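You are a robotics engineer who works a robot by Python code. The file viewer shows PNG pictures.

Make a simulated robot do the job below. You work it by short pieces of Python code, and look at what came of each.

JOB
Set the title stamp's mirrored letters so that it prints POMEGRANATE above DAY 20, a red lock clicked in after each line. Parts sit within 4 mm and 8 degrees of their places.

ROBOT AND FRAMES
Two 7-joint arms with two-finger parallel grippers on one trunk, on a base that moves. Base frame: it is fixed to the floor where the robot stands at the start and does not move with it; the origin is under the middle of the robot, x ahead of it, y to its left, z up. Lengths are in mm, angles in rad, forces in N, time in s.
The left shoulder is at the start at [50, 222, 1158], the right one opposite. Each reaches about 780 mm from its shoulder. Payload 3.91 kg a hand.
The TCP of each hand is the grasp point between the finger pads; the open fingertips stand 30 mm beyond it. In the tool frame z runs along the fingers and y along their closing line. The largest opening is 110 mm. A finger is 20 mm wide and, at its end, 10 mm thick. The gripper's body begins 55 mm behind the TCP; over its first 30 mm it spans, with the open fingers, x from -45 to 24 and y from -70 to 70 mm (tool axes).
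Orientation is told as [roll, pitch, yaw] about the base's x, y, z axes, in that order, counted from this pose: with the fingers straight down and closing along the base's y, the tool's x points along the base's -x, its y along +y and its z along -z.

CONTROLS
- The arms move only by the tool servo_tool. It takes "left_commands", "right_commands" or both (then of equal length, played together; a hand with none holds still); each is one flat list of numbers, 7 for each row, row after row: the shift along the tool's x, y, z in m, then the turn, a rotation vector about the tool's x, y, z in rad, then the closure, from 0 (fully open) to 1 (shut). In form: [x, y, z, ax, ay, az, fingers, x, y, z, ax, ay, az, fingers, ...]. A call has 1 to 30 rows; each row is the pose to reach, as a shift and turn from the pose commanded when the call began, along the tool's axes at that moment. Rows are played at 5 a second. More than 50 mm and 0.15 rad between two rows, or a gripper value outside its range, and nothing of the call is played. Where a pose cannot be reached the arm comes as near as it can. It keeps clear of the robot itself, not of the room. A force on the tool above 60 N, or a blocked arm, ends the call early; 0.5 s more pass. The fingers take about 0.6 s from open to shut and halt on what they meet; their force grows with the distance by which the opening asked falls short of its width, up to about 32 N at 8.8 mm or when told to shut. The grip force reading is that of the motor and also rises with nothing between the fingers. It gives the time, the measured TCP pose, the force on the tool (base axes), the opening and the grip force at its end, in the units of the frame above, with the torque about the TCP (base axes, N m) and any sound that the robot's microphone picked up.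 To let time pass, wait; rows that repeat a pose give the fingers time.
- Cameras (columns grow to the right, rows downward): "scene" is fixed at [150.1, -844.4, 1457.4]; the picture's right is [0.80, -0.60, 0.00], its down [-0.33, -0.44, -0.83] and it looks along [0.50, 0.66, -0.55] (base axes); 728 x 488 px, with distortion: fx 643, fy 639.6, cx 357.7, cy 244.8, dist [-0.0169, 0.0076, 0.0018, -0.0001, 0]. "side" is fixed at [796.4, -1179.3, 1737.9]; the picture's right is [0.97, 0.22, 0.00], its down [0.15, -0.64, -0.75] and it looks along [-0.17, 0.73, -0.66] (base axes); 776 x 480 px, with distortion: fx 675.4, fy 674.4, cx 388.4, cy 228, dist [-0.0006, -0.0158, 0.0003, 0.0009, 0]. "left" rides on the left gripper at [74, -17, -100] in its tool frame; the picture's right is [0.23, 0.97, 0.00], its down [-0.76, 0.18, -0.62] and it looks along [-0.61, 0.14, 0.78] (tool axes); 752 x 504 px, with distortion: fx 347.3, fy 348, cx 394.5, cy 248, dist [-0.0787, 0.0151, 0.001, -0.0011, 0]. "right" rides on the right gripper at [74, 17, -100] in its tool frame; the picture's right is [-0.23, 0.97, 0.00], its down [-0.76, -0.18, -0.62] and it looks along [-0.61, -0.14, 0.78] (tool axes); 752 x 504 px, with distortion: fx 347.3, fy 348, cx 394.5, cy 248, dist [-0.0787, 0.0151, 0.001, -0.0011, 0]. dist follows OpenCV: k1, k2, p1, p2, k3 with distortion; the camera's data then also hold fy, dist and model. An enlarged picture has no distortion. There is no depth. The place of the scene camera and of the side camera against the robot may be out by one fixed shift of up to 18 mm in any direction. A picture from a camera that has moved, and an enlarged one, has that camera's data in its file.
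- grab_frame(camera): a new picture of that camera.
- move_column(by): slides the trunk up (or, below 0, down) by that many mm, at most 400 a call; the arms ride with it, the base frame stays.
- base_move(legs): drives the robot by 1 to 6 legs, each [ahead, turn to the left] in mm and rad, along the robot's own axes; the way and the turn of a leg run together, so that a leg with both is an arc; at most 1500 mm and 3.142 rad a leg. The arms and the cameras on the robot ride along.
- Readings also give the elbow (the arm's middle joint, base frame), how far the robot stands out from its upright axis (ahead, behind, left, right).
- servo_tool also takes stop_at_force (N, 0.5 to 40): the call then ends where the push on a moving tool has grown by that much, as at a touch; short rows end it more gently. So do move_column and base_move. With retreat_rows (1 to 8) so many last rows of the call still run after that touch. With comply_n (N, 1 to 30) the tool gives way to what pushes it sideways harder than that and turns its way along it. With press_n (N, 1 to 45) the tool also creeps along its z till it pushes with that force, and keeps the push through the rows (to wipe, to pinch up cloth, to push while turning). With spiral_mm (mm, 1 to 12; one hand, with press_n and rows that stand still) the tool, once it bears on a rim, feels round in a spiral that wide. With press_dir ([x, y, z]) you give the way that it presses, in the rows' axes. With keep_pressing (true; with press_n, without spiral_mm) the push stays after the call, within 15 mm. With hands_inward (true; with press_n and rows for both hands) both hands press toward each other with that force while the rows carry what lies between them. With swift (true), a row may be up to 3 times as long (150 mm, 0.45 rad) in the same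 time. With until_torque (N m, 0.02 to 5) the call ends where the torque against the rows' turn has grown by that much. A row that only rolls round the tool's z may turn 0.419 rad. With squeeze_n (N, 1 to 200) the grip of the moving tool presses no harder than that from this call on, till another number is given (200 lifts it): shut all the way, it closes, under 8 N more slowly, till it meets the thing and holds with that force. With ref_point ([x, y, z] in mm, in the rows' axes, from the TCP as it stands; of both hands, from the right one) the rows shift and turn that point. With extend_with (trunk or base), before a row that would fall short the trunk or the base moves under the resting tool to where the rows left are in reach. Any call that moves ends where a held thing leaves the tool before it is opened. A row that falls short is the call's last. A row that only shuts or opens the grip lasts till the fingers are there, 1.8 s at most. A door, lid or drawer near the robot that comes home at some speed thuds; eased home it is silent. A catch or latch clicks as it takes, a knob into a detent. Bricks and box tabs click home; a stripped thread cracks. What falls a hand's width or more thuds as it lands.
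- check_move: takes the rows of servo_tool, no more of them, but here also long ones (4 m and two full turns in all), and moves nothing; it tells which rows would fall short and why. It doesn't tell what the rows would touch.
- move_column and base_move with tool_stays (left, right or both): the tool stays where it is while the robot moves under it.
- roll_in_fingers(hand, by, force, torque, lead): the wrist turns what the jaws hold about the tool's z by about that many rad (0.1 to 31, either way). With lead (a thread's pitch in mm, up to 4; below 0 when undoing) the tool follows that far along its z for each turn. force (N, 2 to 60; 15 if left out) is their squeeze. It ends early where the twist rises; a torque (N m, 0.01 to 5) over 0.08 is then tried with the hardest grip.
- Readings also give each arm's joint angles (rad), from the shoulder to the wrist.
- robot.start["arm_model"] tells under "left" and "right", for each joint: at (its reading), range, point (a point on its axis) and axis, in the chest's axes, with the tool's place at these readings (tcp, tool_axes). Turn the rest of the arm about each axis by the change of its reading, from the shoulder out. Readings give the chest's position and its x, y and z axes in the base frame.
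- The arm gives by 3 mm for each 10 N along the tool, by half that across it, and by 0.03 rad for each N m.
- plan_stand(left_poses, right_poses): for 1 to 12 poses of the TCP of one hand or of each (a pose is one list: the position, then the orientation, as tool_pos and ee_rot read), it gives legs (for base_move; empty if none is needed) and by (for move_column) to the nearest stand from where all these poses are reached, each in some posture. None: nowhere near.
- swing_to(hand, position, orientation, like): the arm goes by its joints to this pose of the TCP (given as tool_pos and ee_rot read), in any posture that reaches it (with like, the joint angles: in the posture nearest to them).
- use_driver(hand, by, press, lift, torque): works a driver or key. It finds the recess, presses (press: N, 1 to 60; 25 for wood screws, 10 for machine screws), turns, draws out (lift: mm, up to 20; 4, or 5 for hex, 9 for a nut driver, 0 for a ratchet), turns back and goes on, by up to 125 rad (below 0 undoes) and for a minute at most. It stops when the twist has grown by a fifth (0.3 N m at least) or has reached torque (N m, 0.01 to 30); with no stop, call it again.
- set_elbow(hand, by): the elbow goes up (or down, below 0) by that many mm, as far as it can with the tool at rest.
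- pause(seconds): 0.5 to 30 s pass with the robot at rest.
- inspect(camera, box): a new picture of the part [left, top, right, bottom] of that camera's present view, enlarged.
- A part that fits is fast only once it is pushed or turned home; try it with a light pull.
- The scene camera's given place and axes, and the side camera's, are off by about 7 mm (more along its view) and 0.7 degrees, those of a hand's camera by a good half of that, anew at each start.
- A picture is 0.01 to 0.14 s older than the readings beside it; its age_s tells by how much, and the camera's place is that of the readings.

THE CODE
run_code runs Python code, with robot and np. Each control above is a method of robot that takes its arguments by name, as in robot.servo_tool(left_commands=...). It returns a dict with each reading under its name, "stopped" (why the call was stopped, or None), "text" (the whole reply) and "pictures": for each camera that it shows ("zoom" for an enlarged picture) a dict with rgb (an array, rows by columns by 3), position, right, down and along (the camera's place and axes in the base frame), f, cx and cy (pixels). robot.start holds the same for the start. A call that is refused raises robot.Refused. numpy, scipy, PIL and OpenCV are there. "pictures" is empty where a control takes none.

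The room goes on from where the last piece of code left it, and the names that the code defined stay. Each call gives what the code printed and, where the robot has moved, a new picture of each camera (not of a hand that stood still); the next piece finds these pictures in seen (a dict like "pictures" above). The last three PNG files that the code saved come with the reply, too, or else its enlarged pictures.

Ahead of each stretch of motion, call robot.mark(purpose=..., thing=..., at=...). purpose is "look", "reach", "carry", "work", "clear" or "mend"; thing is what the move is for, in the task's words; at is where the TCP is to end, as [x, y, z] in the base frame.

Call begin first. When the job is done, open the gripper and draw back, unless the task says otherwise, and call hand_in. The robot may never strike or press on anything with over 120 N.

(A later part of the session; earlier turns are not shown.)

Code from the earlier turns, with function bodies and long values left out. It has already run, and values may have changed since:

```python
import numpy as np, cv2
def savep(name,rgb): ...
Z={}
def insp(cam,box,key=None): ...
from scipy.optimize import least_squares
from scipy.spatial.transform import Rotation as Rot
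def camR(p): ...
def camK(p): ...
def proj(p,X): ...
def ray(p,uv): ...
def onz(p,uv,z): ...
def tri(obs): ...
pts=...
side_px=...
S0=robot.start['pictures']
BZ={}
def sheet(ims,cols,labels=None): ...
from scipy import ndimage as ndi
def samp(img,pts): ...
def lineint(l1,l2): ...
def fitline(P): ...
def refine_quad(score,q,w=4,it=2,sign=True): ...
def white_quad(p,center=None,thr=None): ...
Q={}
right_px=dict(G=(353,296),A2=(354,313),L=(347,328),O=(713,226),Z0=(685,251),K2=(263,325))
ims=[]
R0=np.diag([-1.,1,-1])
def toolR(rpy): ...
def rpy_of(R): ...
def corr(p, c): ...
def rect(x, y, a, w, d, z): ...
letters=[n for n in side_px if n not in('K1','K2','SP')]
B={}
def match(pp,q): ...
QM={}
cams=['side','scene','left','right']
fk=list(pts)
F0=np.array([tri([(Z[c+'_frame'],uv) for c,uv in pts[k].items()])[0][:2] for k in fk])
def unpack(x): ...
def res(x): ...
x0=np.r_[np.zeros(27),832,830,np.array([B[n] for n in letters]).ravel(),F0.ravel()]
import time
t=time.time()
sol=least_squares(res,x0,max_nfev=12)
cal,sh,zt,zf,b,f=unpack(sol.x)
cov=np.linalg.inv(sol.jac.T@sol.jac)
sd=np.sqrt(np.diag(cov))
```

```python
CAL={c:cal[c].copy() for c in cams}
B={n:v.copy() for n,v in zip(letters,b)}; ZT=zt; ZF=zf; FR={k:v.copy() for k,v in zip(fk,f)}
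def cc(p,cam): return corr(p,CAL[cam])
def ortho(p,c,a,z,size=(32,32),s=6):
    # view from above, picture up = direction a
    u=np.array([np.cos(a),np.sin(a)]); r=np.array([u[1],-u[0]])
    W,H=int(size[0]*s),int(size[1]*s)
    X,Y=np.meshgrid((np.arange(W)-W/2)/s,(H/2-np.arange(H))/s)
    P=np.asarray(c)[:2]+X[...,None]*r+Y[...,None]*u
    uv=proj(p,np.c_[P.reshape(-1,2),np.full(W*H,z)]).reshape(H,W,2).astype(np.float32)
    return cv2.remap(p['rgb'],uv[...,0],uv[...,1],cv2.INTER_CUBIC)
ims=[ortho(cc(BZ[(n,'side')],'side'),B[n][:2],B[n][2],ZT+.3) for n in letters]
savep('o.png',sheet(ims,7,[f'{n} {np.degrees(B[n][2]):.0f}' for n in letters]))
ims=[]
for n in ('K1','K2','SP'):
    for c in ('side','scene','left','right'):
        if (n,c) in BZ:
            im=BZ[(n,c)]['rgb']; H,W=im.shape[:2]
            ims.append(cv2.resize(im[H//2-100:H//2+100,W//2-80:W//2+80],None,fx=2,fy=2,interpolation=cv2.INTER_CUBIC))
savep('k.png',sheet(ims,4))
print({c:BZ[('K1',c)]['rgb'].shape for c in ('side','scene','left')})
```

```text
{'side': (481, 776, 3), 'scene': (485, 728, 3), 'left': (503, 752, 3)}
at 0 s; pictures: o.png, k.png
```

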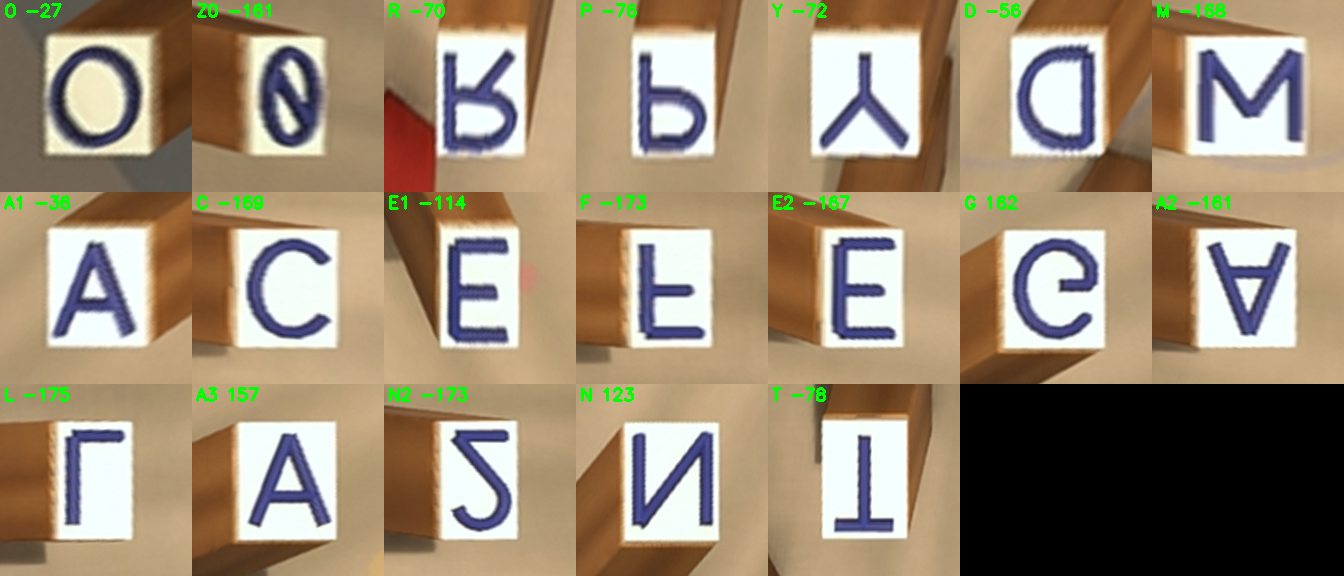

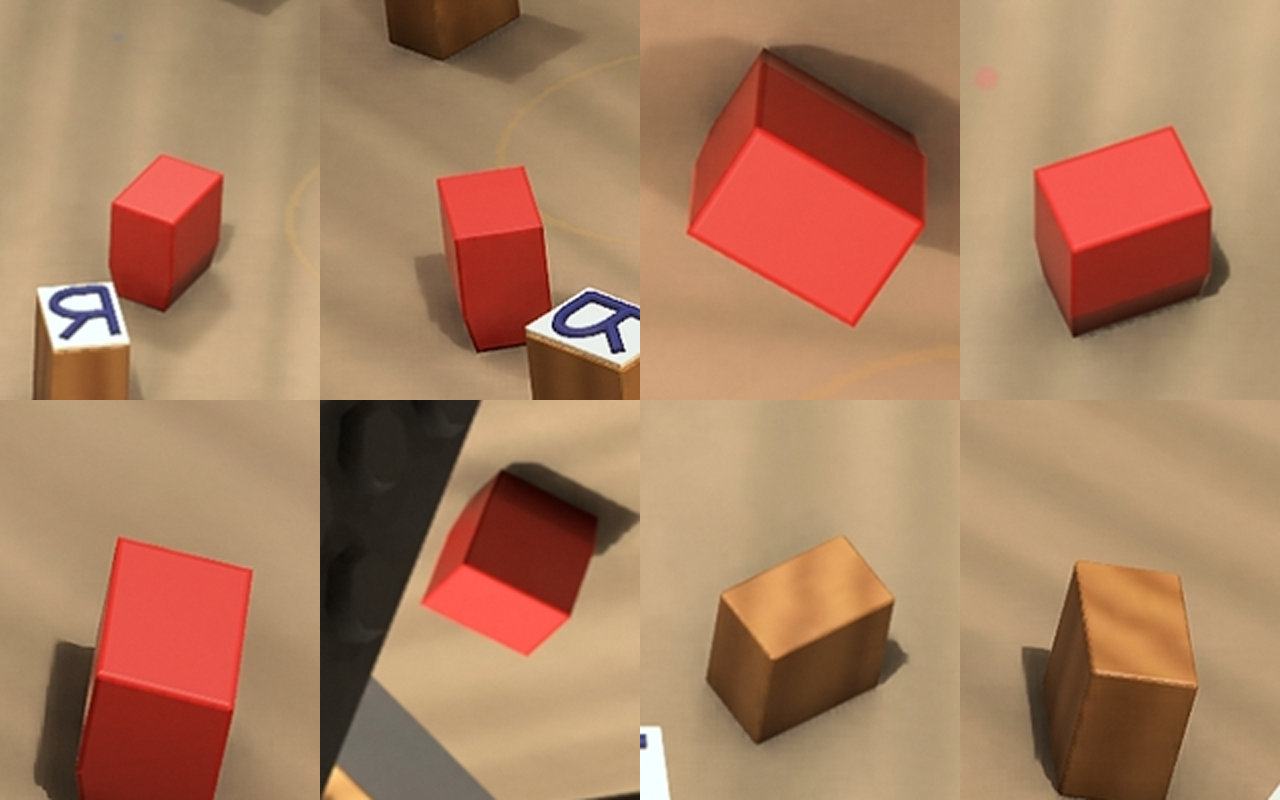

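```python
UP=dict(O=-26.8,Z0=19.4,R=109.6,P=103.9,Y=107.8,D=-56.3,M=-167.9,A1=-35.9,E1=66,E2=13.5,G=-17.7,A2=19.1,A3=157.4,N2=6.8,N=-57.2,T=102,C=10.8,F=6.7,L=4.9)
for n in UP:
    a=B[n][2]
    if np.cos(a-np.radians(UP[n]))<0: a+=np.pi
    B[n][2]=(a+np.pi)%(2*np.pi)-np.pi
def kpx(n,c,i,x,y):
    H,W=BZ[(n,c)]['rgb'].shape[:2]
    return np.array([((x-320*(i%4))+.5)/2-.5+W//2-80,((y-400*(i//4))+.5)/2-.5+H//2-100])
def T3(n,obs): return tri([(cc(BZ[(n,c)],c),kpx(n,c,i,x,y)) for c,i,x,y in obs])
K1c=[T3('K1',o) for o in ([('side',0,162,155),('scene',1,438,180),('left',2,923,223)],
 [('side',0,223,174),('scene',1,524,166),('left',2,853,326)],
 [('side',0,175,224),('scene',1,543,227),('left',2,688,234)],
 [('side',0,112,204),('scene',1,456,238),('left',2,757,127)])]
for k in K1c: print('K1',*k)
K2c=[T3('K2',o) for o in ([('side',3,1035,171),('scene',4,97,672),('right',5,570,617)],
 [('side',3,1172,127),('scene',4,119,537),('right',5,527,656)],
 [('side',3,1211,207),('scene',4,252,570),('right',5,422,603)],
 [('side',3,1074,253),('scene',4,234,707),('right',5,464,562)])]
for k in K2c: print('K2',*k)
SPc=[T3('SP',o) for o in ([('side',6,721,596),('scene',7,1092,671)],
 [('side',6,845,535),('scene',7,1077,561)],
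 [('side',6,893,599),('scene',7,1181,574)],
 [('side',6,773,659),('scene',7,1197,686)])]
for k in SPc: print('SP',*k)
print('SP bottom',T3('SP',[('side',6,707,680),('scene',7,1062,793)]))
print('K1 bottom',T3('K1',[('side',0,164,311),('scene',1,545,343)]))
for nm,C_ in (('K1',K1c),('K2',K2c),('SP',SPc)):
    P=np.array([k[0] for k in C_]); e=[P[(i+1)%4,:2]-P[i,:2] for i in range(4)]
    e0=(e[0]-e[2])/2; e1=(e[1]-e[3])/2
    if np.linalg.norm(e1)>np.linalg.norm(e0): e0,e1=e1,e0
    B[nm]=np.array([*P.mean(0)[:2],np.arctan2(e0[1],e0[0]),np.linalg.norm(e1),np.linalg.norm(e0)])
    print(nm,B[nm],np.degrees(B[nm][2]),P.mean(0)[2])
# slot floor corner
def below(p,xy,uv):
    f=lambda z:(proj(p,[*xy,z[0]])[0]-uv); return least_squares(f,[820.]).x[0]
print('floor',below(cc(Z['scene_frame'],'scene'),FR['LongLfar'],(246,119)),below(cc(Z['scene_frame'],'scene'),FR['ShLfar'],(238,193)),below(cc(Z['side_frame'],'side'),FR['LongLfar'],(454,103)),below(cc(Z['side_frame'],'side'),FR['ShLnear'],(307,158)))
sd_=cc(S0['side'],'side')
print('table corners',onz(sd_,[(402,115),(551,121),(595,430),(359,413),(355,415)],809))
print('tray',onz(sd_,[(350,428),(365,421),(668,445)],860))
print('shelf',tri([(cc(S0['scene'],'scene'),(603,46)),(sd_,(603,140))]))
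# robot body: rays cut with planes y=const
for nm,uv,y in (('pelvis front',(203,108),0),('pelvis front R',(180,150),-100),('knee R',(248,310),-150),('knee L',(284,228),150),('wheel R',(231,390),-230),('chest',(205,10),0)):
    v=ray(sd_,uv)[0]; t=(y-sd_['position'][1])/v[1]; print(nm,sd_['position']+t*v)
```

```text
K1 [606.82 136.91 830.01] [0.1, 0.1, 0.1]
K1 [619.78 132.32 830.35] [0.1, 0.1, 0.0]
K1 [613.3  113.83 830.01] [0.2, 0.2, 0.1]
K1 [600.16 118.34 830.09] [0.1, 0.2, 0.1]
K2 [ 662.25 -539.4   827.2 ] [7.9, 4.5, 11.6]
K2 [ 671.24 -538.13  835.65] [1.9, 3.2, 2.3]
K2 [ 673.54 -551.77  832.7 ] [7.6, 4.5, 11.2]
K2 [ 664.84 -553.26  823.67] [2.1, 3.5, 2.5]
SP [ 825.44 -529.67  827.59] [0.3, 0.3]
SP [ 840.54 -516.79  827.57] [0.0, 0.0]
SP [ 847.56 -526.1   828.38] [0.0, 0.0]
SP [ 833.01 -538.47  827.82] [0.1, 0.1]
SP bottom (array([ 825.52, -529.98,  808.63]), [0.1, 0.1])
K1 bottom (array([611.93, 115.15, 808.29]), [0.2, 0.2])
K1 [610.01 125.35  -1.91  13.81  19.66] -109.52456785560261 830.1145687632389
K2 [ 667.97 -545.64   -1.39    8.95   13.97] -79.92318463025381 829.804699666043
SP [ 836.64 -527.76    0.71   11.63   19.48] 40.41382306043993 827.8390081352385
floor 822.205219856647 821.4640446669964 822.9517146518723 822.1619670556493
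table corners [[ 495.07  260.53  809.  ]
 [ 865.53  311.32  809.  ]
 [ 971.26 -560.08  809.  ]
 [ 609.47 -609.57  809.  ]
 [ 604.25 -614.44  809.  ]]
tray [[ 613.25 -668.73  860.  ]
 [ 631.77 -652.65  860.  ]
 [1062.82 -597.01  860.  ]]
shelf (array([ 904.15, -384.21, 1218.91]), [1.2, 1.2])
pelvis front [ 93.19   0.   934.04]
pelvis front R [  74.45 -100.    885.24]
knee R [ 184.41 -150.    442.57]
knee L [177.26 150.   460.19]
wheel R [ 128.17 -230.    191.7 ]
chest [ 144.85    0.   1167.4 ]
at 0 s; pictures: none, as the robot has not moved
```

```python
def rect_from(P):
    e=[P[(i+1)%4,:2]-P[i,:2] for i in range(4)]
    e0=(e[0]-e[2])/2; e1=(e[1]-e[3])/2
    if np.linalg.norm(e1)>np.linalg.norm(e0): e0,e1=e1,e0
    return np.array([*P.mean(0)[:2],np.arctan2(e0[1],e0[0]),np.linalg.norm(e1),np.linalg.norm(e0)])
for c,i,L in (('side',3,[(1035,171),(1172,127),(1211,207),(1074,253)]),('scene',4,[(97,672),(119,537),(252,570),(234,707)])):
    P=onz(cc(BZ[('K2',c)],c),[kpx('K2',c,i,*uv) for uv in L],830.1); v=rect_from(P); print(c,v,np.degrees(v[2]))
    if c=='side': B['K2']=v
sc_=cc(S0['scene'],'scene'); rt_=cc(S0['right'],'right')
print('rack foot',onz(sc_,[(258,433)],0), onz(rt_,[(560,109),(323,188)],0))
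print('rack tri',tri([(sc_,(258,433)),(rt_,(560,109))]))
print('shelf edge',onz(sd_,[(603,140),(680,478),(776,147)],1219))
print('desk edge',onz(sc_,[(146,222),(500,480)],805))
def pose_for(xy,z,yaw): return [float(xy[0]),float(xy[1]),float(z),0.,0.,float(yaw)]
FA=np.arctan2(24.3,187.76)
Lp=[pose_for(B[n][:2],855,0) for n in('O','A1','M','R')]+[pose_for((657,-245),870,FA-np.pi/2),pose_for((600,-120),870,FA-np.pi/2)]
Rp=[pose_for(B[n][:2],855,0) for n in('N','E2','T','G','K2')]+[pose_for((635,-70),870,FA-np.pi/2),pose_for((610,-200),870,FA-np.pi/2)]
print(robot.plan_stand(left_poses=Lp,right_poses=Rp))
insp('side',[0,0,380,430])
```

```text
side [ 667.97 -546.07    0.59   14.01   19.8 ] 33.96934796931828
scene [ 667.96 -545.69    0.59   13.9    19.72] 33.700787520937816
rack foot [[686.68 311.09   0.  ]] [[ 694.68  325.29    0.  ]
 [ 810.53 -612.7     0.  ]]
rack tri (array([701.95, 336.41, -29.71]), [4.0, 4.0])
shelf edge [[ 904.03 -386.47 1219.  ]
 [ 959.57 -868.11 1219.  ]
 [1126.18 -354.93 1219.  ]]
desk edge [[ 476.    253.01  805.  ]
 [ 580.03 -570.21  805.  ]]
{'stopped': None, 'text': 'legs: [[0.0, -0.197], [382.4, 0.0], [0.0, 0.197]]\nby: 0.0', 'legs': [[0.0, -0.197], [382.4, 0.0], [0.0, 0.197]], 'by': 0.0, 'pictures': {}}
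at 0 s; pictures: scene, side, 069_zoom.png
```

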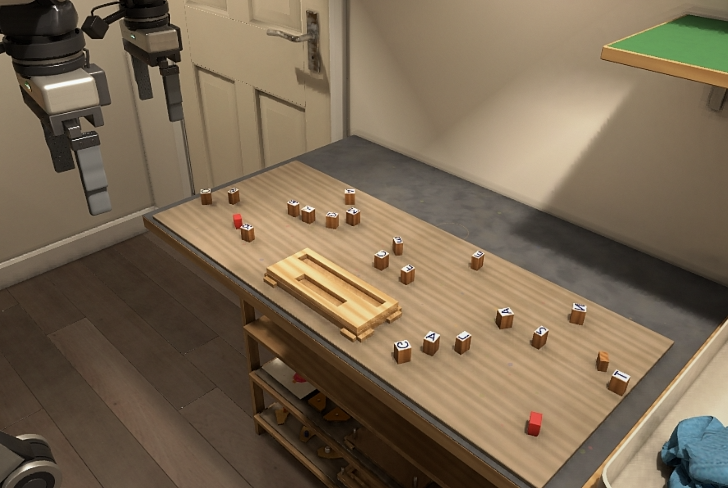

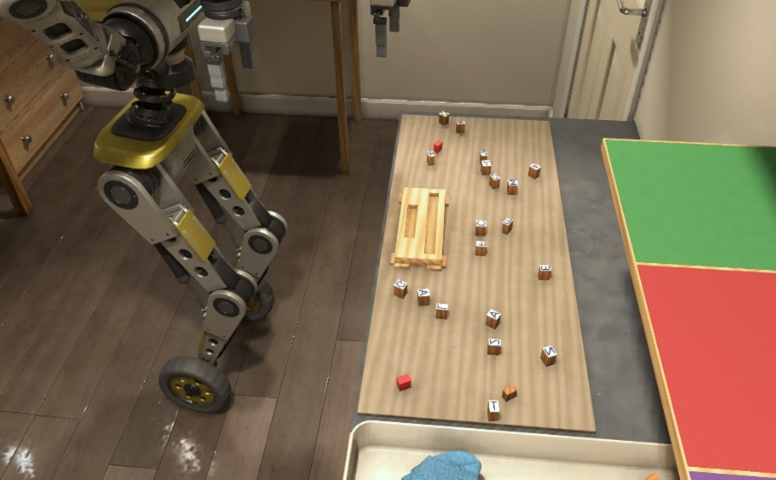

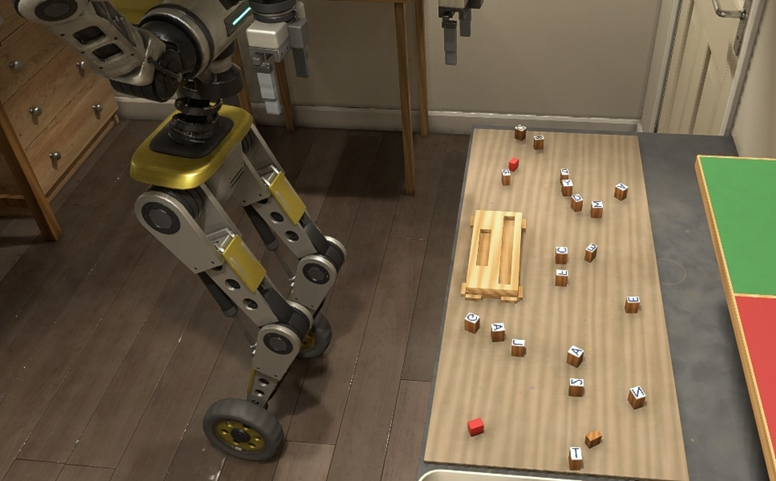

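```python
ZTAB=808.5
robot.mark(purpose='reach',thing='the letters and the title stamp',at=[720,100,900])
r=robot.base_move(legs=[[0,-0.41],[330,0],[0,0.51]])
print(r['text'])
LAST=r
```

```text
clock: 5.1
left_tool_pos: [778.6, 25.0, 1104.1]
left_ee_rot: [0.0, -0.001, 0.092]
left_wrist_force: [0.2, -0.2, 0.3]
left_torque: [0.0, 0.0, 0.02]
left_finger_gap: 110.0
left_finger_force: 0.0
left_joint angles: [1.916, 0.463, -1.635, 1.415, -1.278, 1.707, -2.178]
left_elbow: [581.8, 232.1, 1248.0]
right_tool_pos: [600.2, -300.1, 1155.6]
right_ee_rot: [0.0, -0.001, 0.091]
right_wrist_force: [0.0, 0.2, 0.2]
right_torque: [0.0, 0.01, -0.02]
right_finger_gap: 109.9
right_finger_force: 0.1
right_joint angles: [-0.136, 2.395, 0.691, 2.215, -0.661, 1.391, -2.224]
right_elbow: [436.7, -535.3, 1382.0]
trunk travel left (down, up): [-400.0, 82.0]
robot x, y, heading: [300.2, -132.3, 0.091]
stands out: [535.0, 293.0, 401.0, 486.0]
chest position: [302.0, -131.6, 1156.8]
chest axes: [[0.996, 0.0899, 0.0], [-0.0899, 0.996, -0.0002], [0.0, 0.0002, 1.0]]
at 5 s; pictures: scene, right, left, side
```

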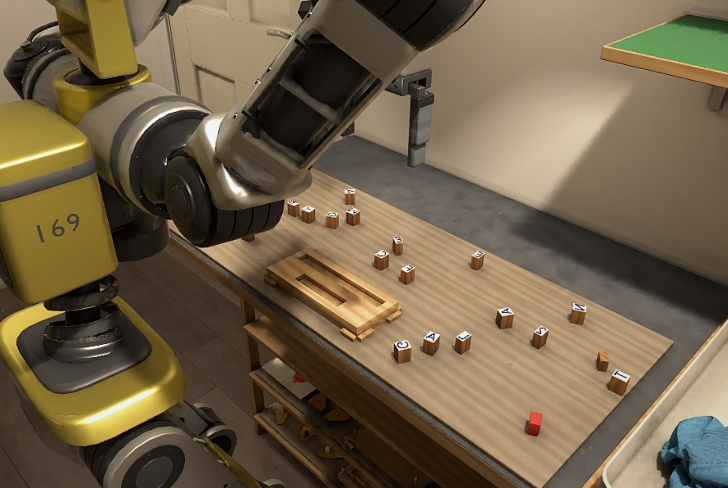

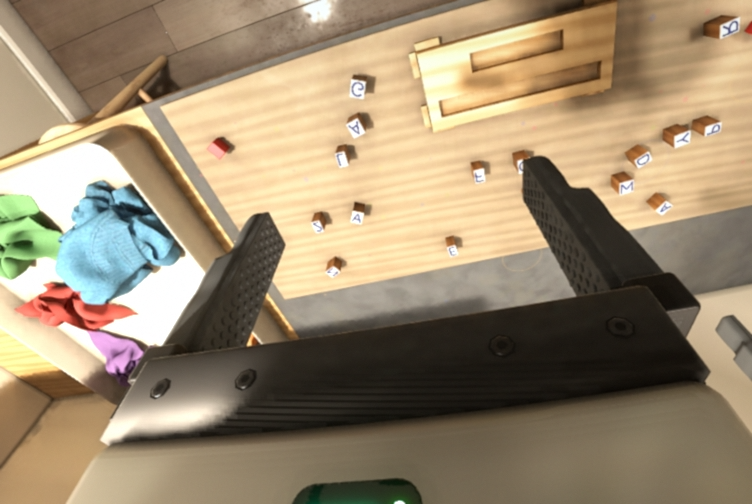

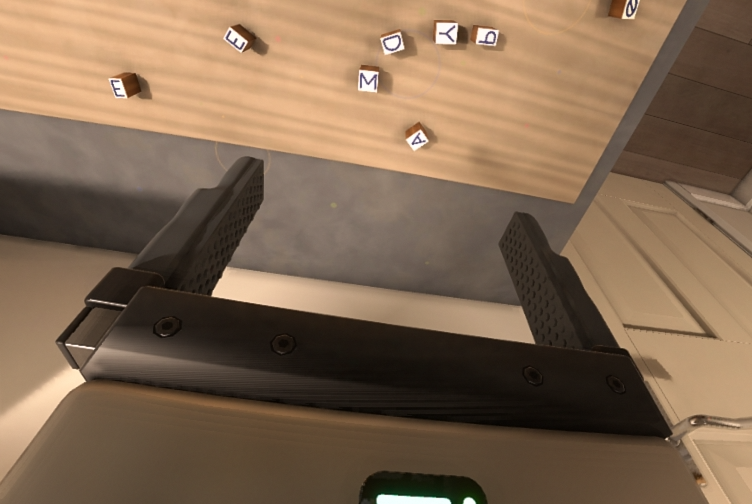

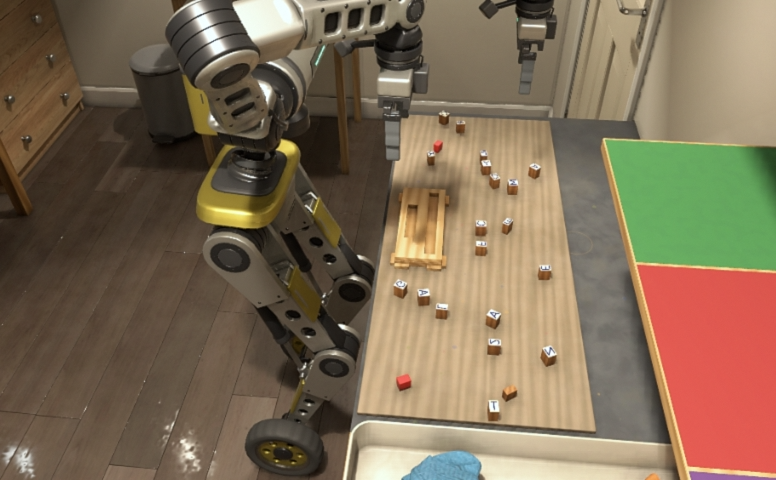

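```python
def zoom_at(cam,X,base=None,mag=6):
    p0=cc(base or seen[cam],cam); uv=proj(p0,X)[0]; H,W=p0['rgb'].shape[:2]; w,h=W/2/mag,H/2/mag
    if not(0<=uv[0]<W and 0<=uv[1]<H): return None
    u=np.clip(uv[0],w,W-w); v=np.clip(uv[1],h,H-h)
    return insp(cam,np.round([u-w,v-h,u+w,v+h]))
OBS=[]  # (view id, cam, picture, name, quad)
for (n,c),q in QM.items(): OBS.append((c+'0',c,BZ[(n,c)],n,q))
ims=[];lab=[]
def get_quad(p,cam,n,z=None,b=None):
    b=B[n] if b is None else b
    pp=proj(cc(p,cam),rect(*b,ZT if z is None else z))
    return match(pp,white_quad(p,pp.mean(0),0.85))
for cam,names in (('left',['E2','E1','M','D','Y','P','A1']),('right',['G','A2','L','A3','N2','N','E2','F','M','D','Y','P','A1','R'])):
    for n in names:
        p=zoom_at(cam,[*B[n][:2],ZT]); q=get_quad(p,cam,n)
        OBS.append((cam+'1',cam,p,n,q))
        im=p['rgb'].copy(); cv2.polylines(im,[np.round(q*16).astype(np.int32)],True,(255,0,0),1,cv2.LINE_AA,4)
        cv2.polylines(im,[np.round(proj(cc(p,cam),rect(*B[n],ZT))*16).astype(np.int32)],True,(0,255,0),1,cv2.LINE_AA,4)
        ims.append(cv2.getRectSubPix(im,(200,200),tuple(q.mean(0)))); lab.append(cam[0]+n)
savep('a.png',sheet(ims,7,lab))
FZ={}
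ims=[]
for cam in('left','right'):
    tp=np.array(LAST[cam+'_tool_pos']); R=toolR(LAST[cam+'_ee_rot'])
    for s in(-1,1):
        p=zoom_at(cam,tp+R@np.array([0,s*57,24.])); FZ[(cam,s)]=p
        im=(255*(p['rgb']/255.)**0.6).astype(np.uint8)
        P=np.array([[10,s*55,30],[-10,s*55,30],[-10,s*65,30],[10,s*65,30]])@R.T+tp
        for uv in proj(cc(p,cam),P): cv2.circle(im,tuple(np.round(uv).astype(int)),3,(0,255,0),1)
        ims.append(im[:500,:750])
savep('f.png',sheet(ims,2))
```

```text
at 5 s; pictures: a.png, f.png
```

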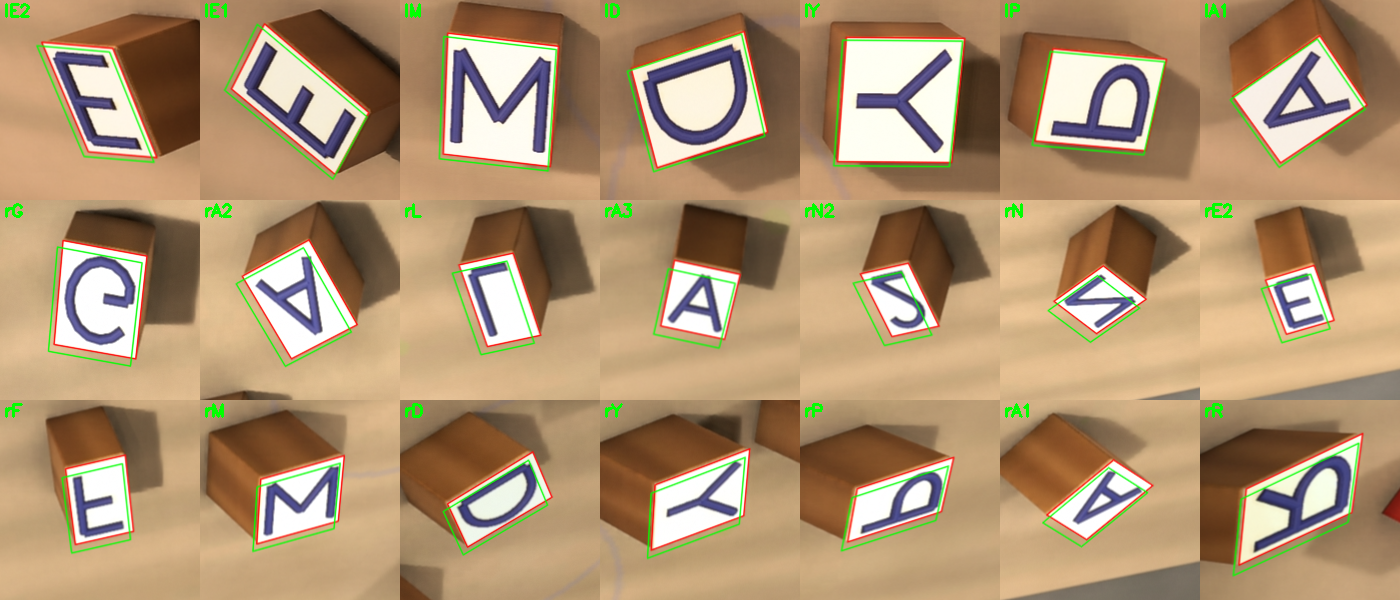

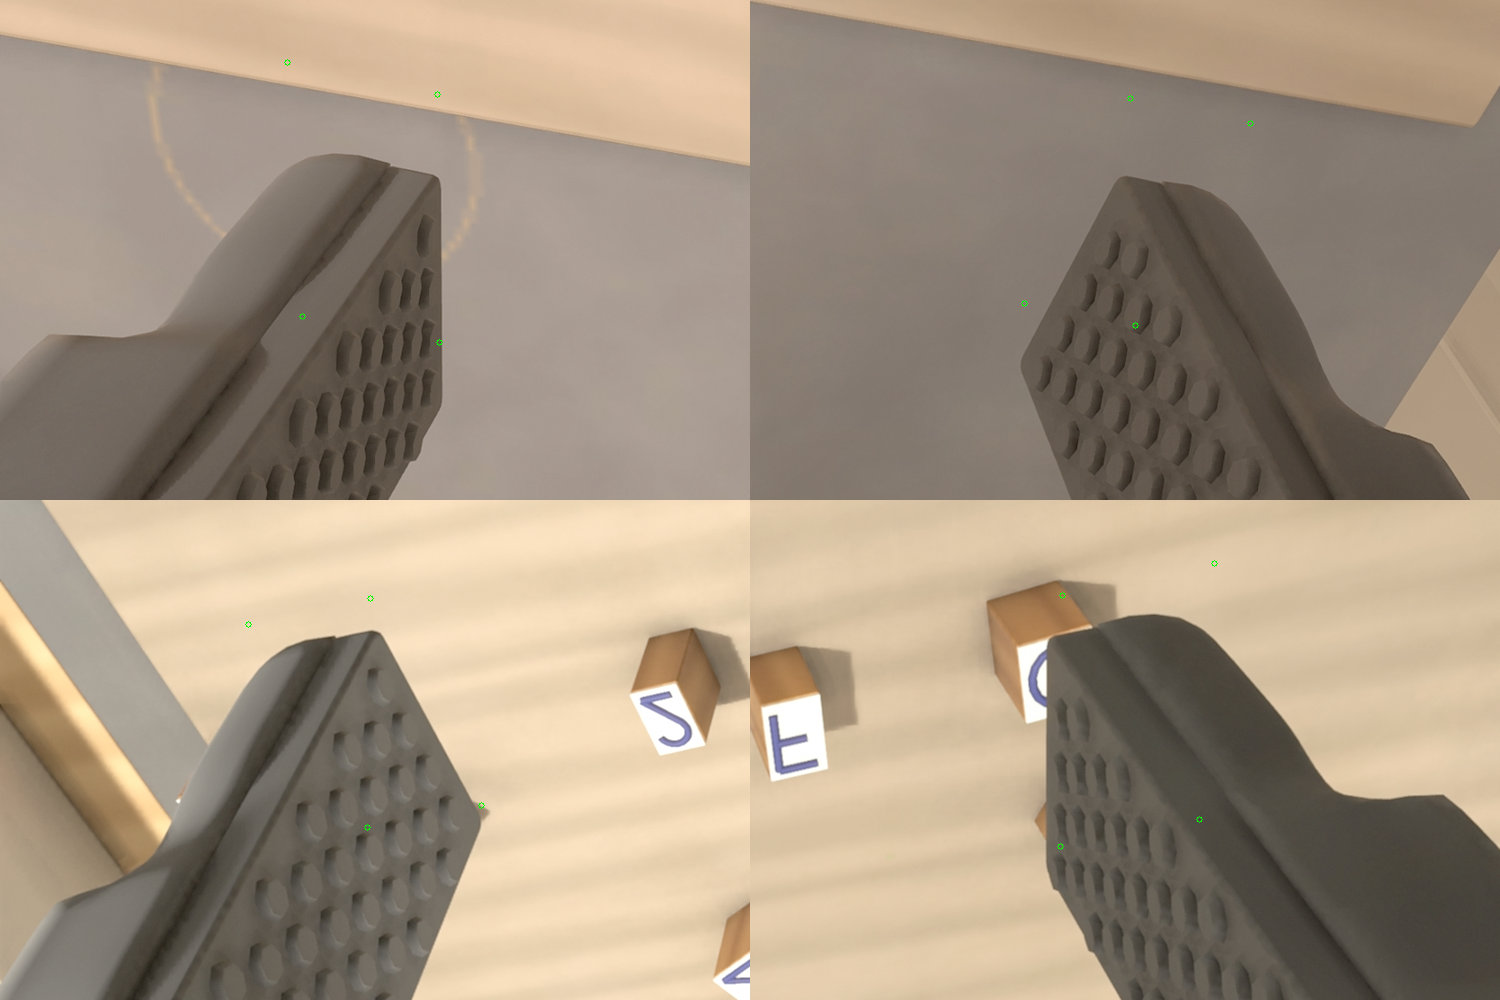

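```python
from scipy.sparse import lil_matrix
TOOL={'left0':(robot.start['left_tool_pos'],robot.start['left_ee_rot']),'right0':(robot.start['right_tool_pos'],robot.start['right_ee_rot']),
      'left1':(LAST['left_tool_pos'],LAST['left_ee_rot']),'right1':(LAST['right_tool_pos'],LAST['right_ee_rot'])}
# nominal camera in tool frame
CT={}
for cam in('left','right'):
    L=[]
    for v,p in((cam+'0',S0[cam]),(cam+'1',seen[cam])):
        R=toolR(TOOL[v][1]); L.append((R.T@(p['position']-np.array(TOOL[v][0])),camR(p)@R))
        print(cam,L[-1][0],L[-1][1].round(4).tolist())
    CT[cam]=(np.mean([l[0] for l in L],0),np.mean([l[1] for l in L],0))
FING=[('left',-1,1,(441,176)),('left',-1,-1,(442,402)),('left',1,1,(374,175)),('left',1,-1,(269,364)),
      ('right',-1,1,(378,130)),('right',-1,-1,(483,320)),('right',1,1,(297,137)),('right',1,-1,(296,366))]
```

```text
left [  74.08  -17.87 -101.33] [[0.2299, 0.9732, -0.0007], [-0.7614, 0.1794, -0.6229], [-0.6061, 0.1437, 0.7823]]
left [  73.67  -15.89 -101.47] [[0.2251, 0.9743, 0.0005], [-0.7624, 0.1765, -0.6226], [-0.6067, 0.1398, 0.7825]]
right [  73.9    16.9  -101.32] [[-0.2276, 0.9738, 0.0033], [-0.7623, -0.1761, -0.6229], [-0.6059, -0.1442, 0.7823]]
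right [ 74.39  15.63 -99.37] [[-0.2271, 0.9739, -0.0017], [-0.7629, -0.179, -0.6213], [-0.6054, -0.1399, 0.7836]]
at 5 s; pictures: none, as the robot has not moved
```

```python
def ortho3(R):
    u,s,vt=np.linalg.svd(R); return u@vt
CT={'left':(np.array([74,-17.2,-100.4]),ortho3(np.array([[0.2275,0.9738,0],[-0.762,0.178,-0.6227],[-0.6064,0.1417,0.7824]]))),
    'right':(np.array([74,17.2,-100.4]),ortho3(np.array([[-0.2275,0.9738,0],[-0.762,-0.178,-0.6227],[-0.6064,-0.1417,0.7824]])))}
def tool_est(cam,r,p):
    t1=np.array(r[cam+'_tool_pos'],float); R1=toolR(r[cam+'_ee_rot'])
    R2=camR(p).T@CT[cam][1]; R=ortho3(R1+R2); t2=p['position']-R@CT[cam][0]
    return (t1+t2)/2,R
VIEW={'left0':tool_est('left',robot.start,S0['left']),'right0':tool_est('right',robot.start,S0['right']),
      'left1':tool_est('left',LAST,seen['left']),'right1':tool_est('right',LAST,seen['right'])}
def rv(v):
    th=np.linalg.norm(v)
    if th<1e-12: return np.eye(3)
    k=v/th; K=np.array([[0,-k[2],k[1]],[k[2],0,-k[0]],[-k[1],k[0],0]]); return np.eye(3)+np.sin(th)*K+(1-np.cos(th))*K@K
def cam_in_tool(cam,c):
    t,R=CT[cam]; return t+R.T@c[:3], rv(c[3:])@R
def hcam(p,cam,tool,c=None):
    t,R=cam_in_tool(cam,CAL[cam] if c is None else c)
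    q=dict(p); q['position']=tool[0]+tool[1]@t; q['right'],q['down'],q['along']=R@tool[1].T; return q
def norm_uv(p,uv):
    uv=np.atleast_2d(uv); assert 'dist' not in p
    return (uv-[p['cx'],p['cy']])/p['f']
def pin(pos,R,X):
    c=(X-pos)@R.T; return c[:,:2]/c[:,2:]
FOBS=[(c+'0',c,Z[c+'_frame'],k,np.array(uv,float)) for k in fk for c,uv in pts[k].items()]
FINGO=[(cam,s,e,norm_uv(FZ[(cam,s)],np.array(uv,float)),FZ[(cam,s)]['f'],110.) for cam,s,e,uv in FING]
FP=np.array([10.,30.])
SC=np.array([1,1,1,.01,.01,.01])
def bundle(verbose=True):
    global CAL,ZT,ZF,FP,VOFF
    views=list(VIEW); idx={}; x0=[]
    def add(k,v): idx[k]=np.arange(len(x0),len(x0)+len(v)); x0.extend(v)
    for c in cams: add(c,CAL[c]/SC)
    add('sh',[0,0,0]); add('z',[ZT,ZF]); add('fp',FP)
    for v in views: add(v,np.zeros(6))
    for n in letters: add(('b',n),B[n])
    for k in fk: add(('f',k),FR[k])
    x0=np.array(x0,float); terms=[]
    SR={c:camR(S0[c]) for c in('side','scene')}
    def pose(x,v,c):
        cl=x[idx[c]]*SC
        if c in SR: return S0[c]['position']+SR[c].T@cl[:3], rv(cl[3:])@SR[c]
        o=x[idx[v]]*SC; t=VIEW[v][0]+o[:3]; R=rv(o[3:])@VIEW[v][1]; ct,cR=cam_in_tool(c,cl)
        return t+R@ct, cR@R.T
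    def dep(v,c): return np.r_[idx[c],idx[v]] if c not in SR else idx[c]
    for c in cams:
        if c in SR: terms.append((lambda x,c=c:np.r_[(x[idx[c]][:3]-SR[c]@x[idx['sh']])/[3.5,3.5,6],x[idx[c]][3:]/0.7],np.r_[idx[c],idx['sh']]))
        else: terms.append((lambda x,c=c:x[idx[c]]/[2,2,3.2,.4,.4,.4],idx[c]))
    terms.append((lambda x:x[idx['sh']]/8,idx['sh'])); terms.append((lambda x:(x[idx['fp']]-[10,30])/.5,idx['fp']))
    for v in views: terms.append((lambda x,v=v:x[idx[v]]/[.5,.5,.5,.12,.12,.12],idx[v]))
    for v,c,p,n,q in OBS:
        nq=norm_uv(p,q); s=p['f']/(1.0+0.0*p['f'])
        terms.append((lambda x,v=v,c=c,n=n,nq=nq,s=s:((pin(*pose(x,v,c),rect(*x[idx[('b',n)]],x[idx['z'][0]]))-nq)*s).ravel(),np.r_[dep(v,c),idx[('b',n)],idx['z'][0]]))
    for v,c,p,k,uv in FOBS:
        nq=norm_uv(p,uv); s=p['f']
        terms.append((lambda x,v=v,c=c,k=k,nq=nq,s=s:((pin(*pose(x,v,c),np.array([[*x[idx[('f',k)]],x[idx['z'][1]]]]))-nq)*s).ravel(),np.r_[dep(v,c),idx[('f',k)],idx['z'][1]]))
    for cam,s,e,nq,f,gap in FINGO:
        terms.append((lambda x,cam=cam,s=s,e=e,nq=nq,f=f,gap=gap:((pin(*cam_in_tool(cam,x[idx[cam]]*SC),np.array([[e*x[idx['fp'][0]],s*gap/2,x[idx['fp'][1]]]]))-nq)*f/3).ravel(),np.r_[idx[cam],idx['fp']]))
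    x=x0.copy()
    for it in range(3):
        H=np.zeros((len(x),len(x))); g=np.zeros(len(x)); rr=[]
        for fn,d in terms:
            r0=fn(x); J=np.zeros((len(r0),len(d)))
            for j,k in enumerate(d):
                x[k]+=1e-4; J[:,j]=(fn(x)-r0)/1e-4; x[k]-=1e-4
            H[np.ix_(d,d)]+=J.T@J; g[d]+=J.T@r0; rr.append(r0)
        x-=np.linalg.solve(H,g)
    sd=np.sqrt(np.diag(np.linalg.inv(H)))
    CAL={c:x[idx[c]]*SC for c in cams}; ZT,ZF=x[idx['z']]; FP=x[idx['fp']]
    sh=np.mean([x[idx[('b',n)]][:2]-B[n][:2] for n in letters],0)
    for n in letters: B[n]=x[idx[('b',n)]].copy()
    for n in('K1','K2','SP'): B[n][:2]+=sh
    for k in fk: FR[k]=x[idx[('f',k)]].copy()
    VOFF={v:x[idx[v]]*SC for v in views}
    if verbose:
        print('rms',np.sqrt(np.mean(np.concatenate(rr)**2)),'z',ZT,ZF,sd[idx['z']],'fp',FP,'shift',sh,sd[idx[('b','P')]][:2])
        for c in('left','right'): print(c,CAL[c][:3],np.degrees(CAL[c][3:]),sd[idx[c]])
        for v in views: print(v,VOFF[v][:3],VOFF[v][3:]*1000)
        print('fing',np.concatenate(rr[-len(FINGO):]).round(1))
t=time.time(); bundle(); print(time.time()-t)
for n in letters: print(n,B[n][:2],np.degrees(B[n][2]).round(1),B[n][3:])
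```

```text
rms 21.32150634861236 z 832.8796569986966 829.6496313152643 [0.82 0.83] fp [ 9.46 29.77] shift [-1.9  -1.31] [0.54 0.45]
left [ 1.19 -4.33 -2.53] [ 0.57 -0.01 -0.11] [0.24 0.38 0.47 0.14 0.12 0.1 ]
right [ 0.69 -3.07 -1.61] [0.07 0.14 0.05] [0.22 0.37 0.47 0.11 0.11 0.1 ]
left0 [-0.12 -1.01 -0.2 ] [2.35 1.88 0.16]
right0 [-0.18 -0.05 -0.42] [2.09 0.9  1.17]
left1 [ 0.53  0.42 -0.78] [-1.89 -3.21 -0.64]
right1 [-0.21  0.68  1.41] [-2.28 -1.23 -1.25]
fing [-0.7 -0.4 -0.3  0.3  0.3  0.2  1.5 -0.2  0.9 -0.3  0.4 -0.2 -1.  -0.2 -0.5  0.5]
0.5800809860229492
O [601.59 247.46] -26.8 [17.36 19.78]
Z0 [647.47 215.91] 19.4 [-12.19 -19.83]
R [599.92  71.91] 180.7 [ 2.44 -0.53]
P [717.88  99.06] 107.3 [6.13 7.24]
Y [727.89  61.42] 108.6 [7.84 7.35]
D [752.45  15.96] -56.2 [15.23 19.7 ]
M [792.81   3.27] -167.9 [19.32 19.79]
A1 [835.84  71.85] -36.0 [16.5  19.73]
C [ 741.71 -146.87] 10.7 [-16.91 -19.87]
E1 [ 793.95 -128.04] 62.5 [ 3.02 13.48]
F [ 749.27 -206.5 ] -25.1 [ 3.36 -1.84]
E2 [ 875.01 -246.98] 26.7 [ 5.27 10.09]
G [ 617.36 -346.97] -21.0 [-0.82 -1.3 ]
A2 [ 662.79 -358.49] 27.0 [-2.94 -1.04]
L [ 700.76 -384.96] -10.0 [ 1.53 -0.88]
A3 [ 792.7  -383.56] 157.5 [16.36 19.88]
N2 [ 800.73 -445.45] -7.6 [-1.96 -6.39]
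N [ 892.28 -445.3 ] -40.7 [ -1.58 -10.73]
T [ 812.98 -570.98] 102.0 [-14.35 -19.8 ]
at 5 s; pictures: none, as the robot has not moved
```

```python
for n in('K1','K2','SP'): B[n][:2]-=np.array([-1.9,-1.31])
for n,v in zip(letters,b):
    B[n]=v.copy()
    if np.cos(v[2]-np.radians(UP[n]))<0: B[n][2]=(v[2]+2*np.pi)%(2*np.pi)-np.pi
CAL={c:cal[c].copy() for c in cams}; ZT=zt; ZF=zf; FR={k:v.copy() for k,v in zip(fk,f)}
OBS=[(v,c,p,n,match(proj(cc(p,c),rect(*B[n],ZT)),q)) for v,c,p,n,q in OBS]
bundle()
for n in B: print(n,B[n][:2],np.degrees(B[n][2]).round(1),B[n][3:])
print(FR)
```

```text
rms 0.42692117580036476 z 833.2259519969537 829.9095289818292 [0.82 0.83] fp [ 9.45 29.8 ] shift [-4.15  0.03] [0.54 0.45]
left [ 0.73 -3.28 -2.74] [ 0.19 -0.18 -0.2 ] [0.24 0.38 0.47 0.14 0.12 0.1 ]
right [ 0.09 -2.74 -1.21] [-0.08 -0.07  0.08] [0.22 0.36 0.47 0.11 0.11 0.1 ]
left0 [ 0.02 -0.35 -0.45] [ 0.13 -0.06  0.55]
right0 [-0.09 -0.02 -0.33] [0.12 0.48 0.87]
left1 [0.34 0.22 0.61] [ 0.51 -0.33 -0.99]
right1 [-0.26  0.18  0.21] [-0.25 -0.42 -0.39]
fing [-0.1 -0.3  0.   0.4 -0.6 -0.2  1.  -0.5  0.3 -0.4 -0.3 -0.  -0.2 -0.1  0.1  0.7]
O [599.69 247.69] -26.8 [17.31 19.72]
Z0 [645.37 216.18] 19.5 [12.16 19.71]
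R [598.11  72.66] 109.6 [14.68 19.74]
P [715.37 100.01] 103.9 [13.67 19.8 ]
Y [725.47  62.3 ] 107.8 [17.93 19.88]
D [749.88  16.76] -56.1 [15.23 19.7 ]
M [790.15   4.1 ] -167.9 [19.32 19.73]
A1 [833.01  72.75] -36.0 [16.48 19.68]
C [ 739.49 -145.84] 10.8 [16.85 19.71]
E1 [ 791.34 -127.4 ] 66.0 [13.03 19.69]
F [ 747.13 -205.38] 6.8 [13.49 19.7 ]
E2 [ 871.96 -245.63] 13.6 [13.12 19.75]
G [ 616.36 -345.58] -17.6 [16.72 19.69]
A2 [ 661.5  -356.87] 19.2 [16.3  19.78]
L [ 699.24 -383.09] 4.9 [12.45 19.68]
A3 [ 790.37 -381.44] 157.6 [16.26 19.71]
N2 [ 798.42 -442.88] 7.0 [12.77 19.75]
N [ 889.12 -442.45] -57.2 [15.9  19.74]
T [ 810.7  -567.77] 102.1 [14.22 19.66]
K1 [605.86 125.39] -109.5 [13.81 19.66]
K2 [ 663.81 -546.04] 34.0 [14.01 19.8 ]
SP [ 832.48 -527.72] 40.4 [11.63 19.48]
{'TLfar': array([650.94, -48.16]), 'TLnear': array([561.96, -59.51]), 'TRnear': array([ 589.54, -273.56]), 'TRfar': array([ 678.91, -262.25]), 'LongLfar': array([639.4 , -63.13]), 'LongLnear': array([618.97, -65.85]), 'LongRnear': array([ 643.41, -253.49]), 'LongRfar': array([ 663.72, -250.81]), 'ShLfar': array([ 603.27, -111.55]), 'ShLnear': array([ 582.52, -113.76]), 'ShRnear': array([ 595.88, -216.01]), 'ShRfar': array([ 616.35, -213.21])}
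at 5 s; pictures: none, as the robot has not moved
```

```python
ZTAB=ZT-26.6; ZFL=ZF-10
HB={n:26.6 for n in letters}; HB.update(K1=21.6,K2=21.6,SP=19.3)
CMD={h:[VIEW[h+'1'][0].copy(),toolR([0,0,0.0915])] for h in('left','right')}
YAW={'left':0.0915,'right':0.0915}; GR={'left':0.,'right':0.}
def clo(g): return 1-g/110.
def sm(t): t=np.clip(t,0,1); return t*t*(3-2*t)
def ease(t,a=0.18):
    t=np.clip(t,0,1); v=1/(1-a)
    return np.where(t<a,v*t*t/(2*a),np.where(t>1-a,1-v*(1-t)**2/(2*a),v*(t-a/2)))
def curve(P,rad=25):
    P=[np.array(p,float) for p in P]; out=[P[0]]
    for i in range(1,len(P)-1):
        a,b_,c=P[i-1],P[i],P[i+1]; r_=rad[i-1] if np.ndim(rad) else rad
        r1=min(r_,np.linalg.norm(a-b_)*(0.5 if i>1 else 1)); r2=min(r_,np.linalg.norm(c-b_)*(0.5 if i<len(P)-2 else 1))
        p0=b_+(a-b_)/np.linalg.norm(a-b_)*r1; p2=b_+(c-b_)/np.linalg.norm(c-b_)*r2
        for t in np.linspace(0,1,12): out.append((1-t)**2*p0+2*t*(1-t)*b_+t*t*p2)
    out.append(P[-1]); out=np.array(out); s=np.r_[0,np.cumsum(np.linalg.norm(np.diff(out,axis=0),axis=1))]
    return out,s
def plan(h,P,yaw=None,grip=None,rad=25,n=None,step=42,start=None,gwin=(0.,0.6)):
    """poses (pos,yaw,closure) along a rounded path, eased at both ends"""
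    p0,y0,g0=start if start is not None else (CMD[h][0],YAW[h],GR[h])
    yaw=y0 if yaw is None else yaw; grip=g0 if grip is None else grip
    out,s=curve([p0]+list(P),rad); L=s[-1]
    if n is None: n=int(max(2,np.ceil(L/step/0.82),np.ceil(abs(yaw-y0)/0.145/0.88)))
    T=np.arange(1,n+1)/n; e=ease(T); ey=ease(T,0.12)
    return [(np.array([np.interp(u*L,s,out[:,k]) for k in range(3)]),y0+(yaw-y0)*w,g0+(grip-g0)*float(sm((t-gwin[0])/(gwin[1]-gwin[0])))) for u,w,t in zip(e,ey,T)]
TILT={'left':np.zeros(2),'right':np.zeros(2)}
def rows_of(h,poses):
    p0,R=CMD[h]; out=[]
    for p,y,g in poses:
        out+=list(R.T@(p-p0)/1000)+[0.,0.,-(y-YAW[h]),float(np.clip(g,0,1))]
    return [float(v) for v in out]
LOG=[]
def go(left=None,right=None,check=False,quiet=False,**kw):
    global LAST
    pl={h:list(p) for h,p in(('left',left),('right',right)) if p}
    n=max(len(p) for p in pl.values())
    for p in pl.values(): p+= [p[-1]]*(n-len(p))
    assert n<=30,n
    a={h+'_commands':rows_of(h,p) for h,p in pl.items()}
    if check: r=robot.check_move(**a); print(n,'rows:',r['text']); return r
    r=robot.servo_tool(**a,**kw); LAST=r
    for h,p in pl.items():
        GR[h]=p[-1][2]
        if r['stopped'] is None and 'press_n' not in kw:
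            CMD[h]=[p[-1][0].copy(),toolR([0,0,p[-1][1]])]; YAW[h]=p[-1][1]
        else:
            y=r[h+'_ee_rot'][2]; y=y+2*np.pi*np.round((p[-1][1]-y)/(2*np.pi))
            CMD[h]=[np.array(r[h+'_tool_pos'],float),toolR([0,0,y])]; YAW[h]=y
        d=np.array(r[h+'_tool_pos'])-CMD[h][0]; dy=(r[h+'_ee_rot'][2]-YAW[h]+np.pi)%(2*np.pi)-np.pi
        LOG.append((h,CMD[h][0].copy(),YAW[h],d,r[h+'_ee_rot'][:2],dy))
        if not quiet: print(h,'t',r['clock'],'pos',r[h+'_tool_pos'],'off',d.round(1),'rp',r[h+'_ee_rot'][:2],'dyaw %.3f'%dy,'F',r[h+'_wrist_force'],'gap',r[h+'_finger_gap'],r[h+'_finger_force'])
    extra=[l for l in r['text'].split('\n') if l.split(':')[0] not in robot.start]
    if r['stopped'] or extra: print('STOP',r['stopped'],extra)
    return r
def gpose(h,n,yaw,b=None):
    """TCP xy for gripping block n so that its leading face stands just proud of the fingers"""
    b=B[n] if b is None else b
    off=(10.7-(b[3]+.3)/2)*(1 if h=='left' else -1)
    return b[:2]-toolR([0,0,yaw])[:2,0]*off
def pdist(A,Bq):
    def sd(p,a,b_):
        t=np.clip((p-a)@(b_-a)/((b_-a)@(b_-a)),0,1); return np.linalg.norm(p-a-t*(b_-a))
    if cv2.intersectConvexConvex(A.astype(np.float32),Bq.astype(np.float32))[0]>0: return -1
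    return min(min(sd(p,Y[i],Y[(i+1)%4]) for p in X for i in range(4)) for X,Y in((A,Bq),(Bq,A)))
GY=dict(P=('left',193.9),O=('left',63.2),M=('left',282.1),E1=('left',156),G=('right',-107.6),R=('left',199.6),A2=('right',-70.8),N=('right',-147.2),A1=('left',54),T=('right',12.1),E2=('right',-76.4),K1=('left',160.5),D=('left',33.9),A3=('right',-292.4),Y=('left',197.8),SP=('right',-49.6),N2=('right',-83),Z0=('left',109.5),K2=('right',-56))
gone=[]
for n,(h,y) in GY.items():
    y=np.radians(y); c=gpose(h,n,y); ty=toolR([0,0,y])[:2,1]; best=[]
    for s in(-1,1):
        fc=c+s*ty*(14+6); F=rect(*fc,np.arctan2(ty[1],ty[0]),20,12,0)[:,:2]
        best+= [(round(pdist(F,rect(*B[m],0)[:,:2]),1),m) for m in B if m!=n and m not in gone]
    print(n,min(best),end='; '); gone.append(n)
print()
ZH=ZT+65
yP=np.radians(193.9)
pl=plan('left',[[*gpose('left','P',yP),ZH]],yP,clo(28))
pr=plan('right',[[640,-520,1000]],np.radians(-107.6),clo(30),n=len(pl))
go(pl,pr,check=True)
```

```text
P (np.float64(2.7), 'Y'); O (np.float64(17.9), 'Z0'); M (np.float64(5.0), 'D'); E1 (np.float64(18.2), 'C'); G (np.float64(7.6), 'A2'); R (np.float64(18.0), 'K1'); A2 (np.float64(21.1), 'L'); N (np.float64(62.3), 'N2'); A1 (np.float64(75.1), 'Y'); T (np.float64(14.7), 'SP'); E2 (np.float64(89.9), 'F'); K1 (np.float64(61.8), 'Z0'); D (np.float64(13.4), 'Y'); A3 (np.float64(32.6), 'N2'); Y (np.float64(139.4), 'Z0'); SP (np.float64(61.7), 'N2'); N2 (np.float64(75.2), 'L'); Z0 (np.float64(357.6), 'C'); K2 (np.float64(130.7), 'L'); 
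26 rows: every row is in reach
at 5 s; pictures: scene, side
```

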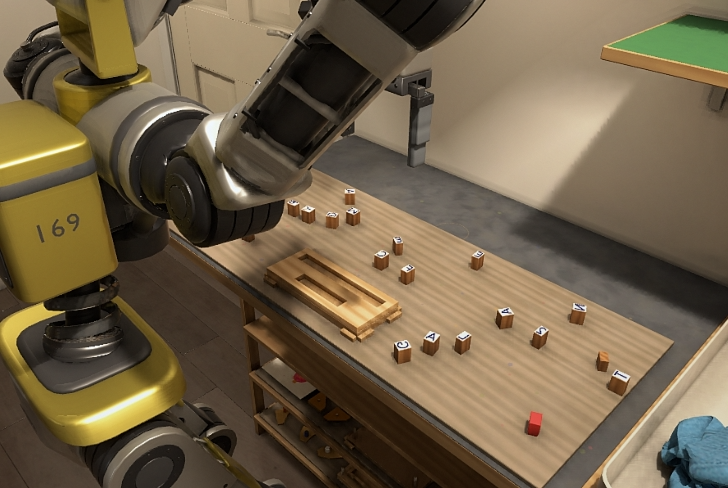

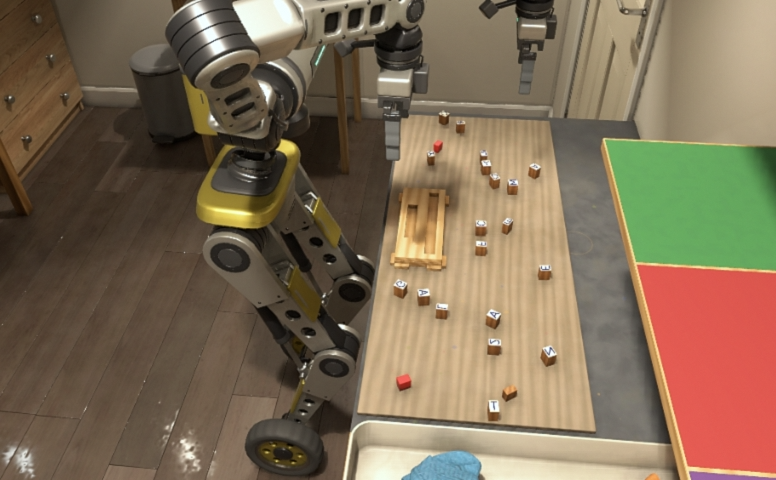

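```python
robot.mark(purpose='reach',thing='letter P',at=[*map(float,gpose('left','P',yP)),float(ZT+20)])
r=go(pl,pr)
print(r['left_joint angles'],r['left_elbow'],r['right_joint angles'],r['right_elbow'],r['chest position'])
```

```text
left t 10.5 pos [711.6, 98.8, 897.9] off [-0.2 -0.3 -0.3] rp [-0.002, 0.001] dyaw 0.002 F [-1.0, 0.6, -0.8] gap 28.4 0.0
right t 10.5 pos [639.0, -520.8, 998.8] off [-1.  -0.8 -1.2] rp [-0.001, 0.003] dyaw 0.002 F [0.6, 0.8, 0.5] gap 30.0 0.1
STOP None ["left joints allow a turn about the tool's z of: [4.189, -1.745]", "right joints allow a turn about the tool's z of: [4.189, -2.094]"]
[1.759, 0.764, -2.046, 1.847, -1.529, 1.206, 1.196] [538.7, 305.3, 1190.3] [0.096, 2.211, -0.41, 2.131, -1.107, 1.033, -0.916] [397.9, -589.7, 1329.7] [302.3, -131.2, 1157.4]
at 11 s; pictures: scene, right, left, side
```

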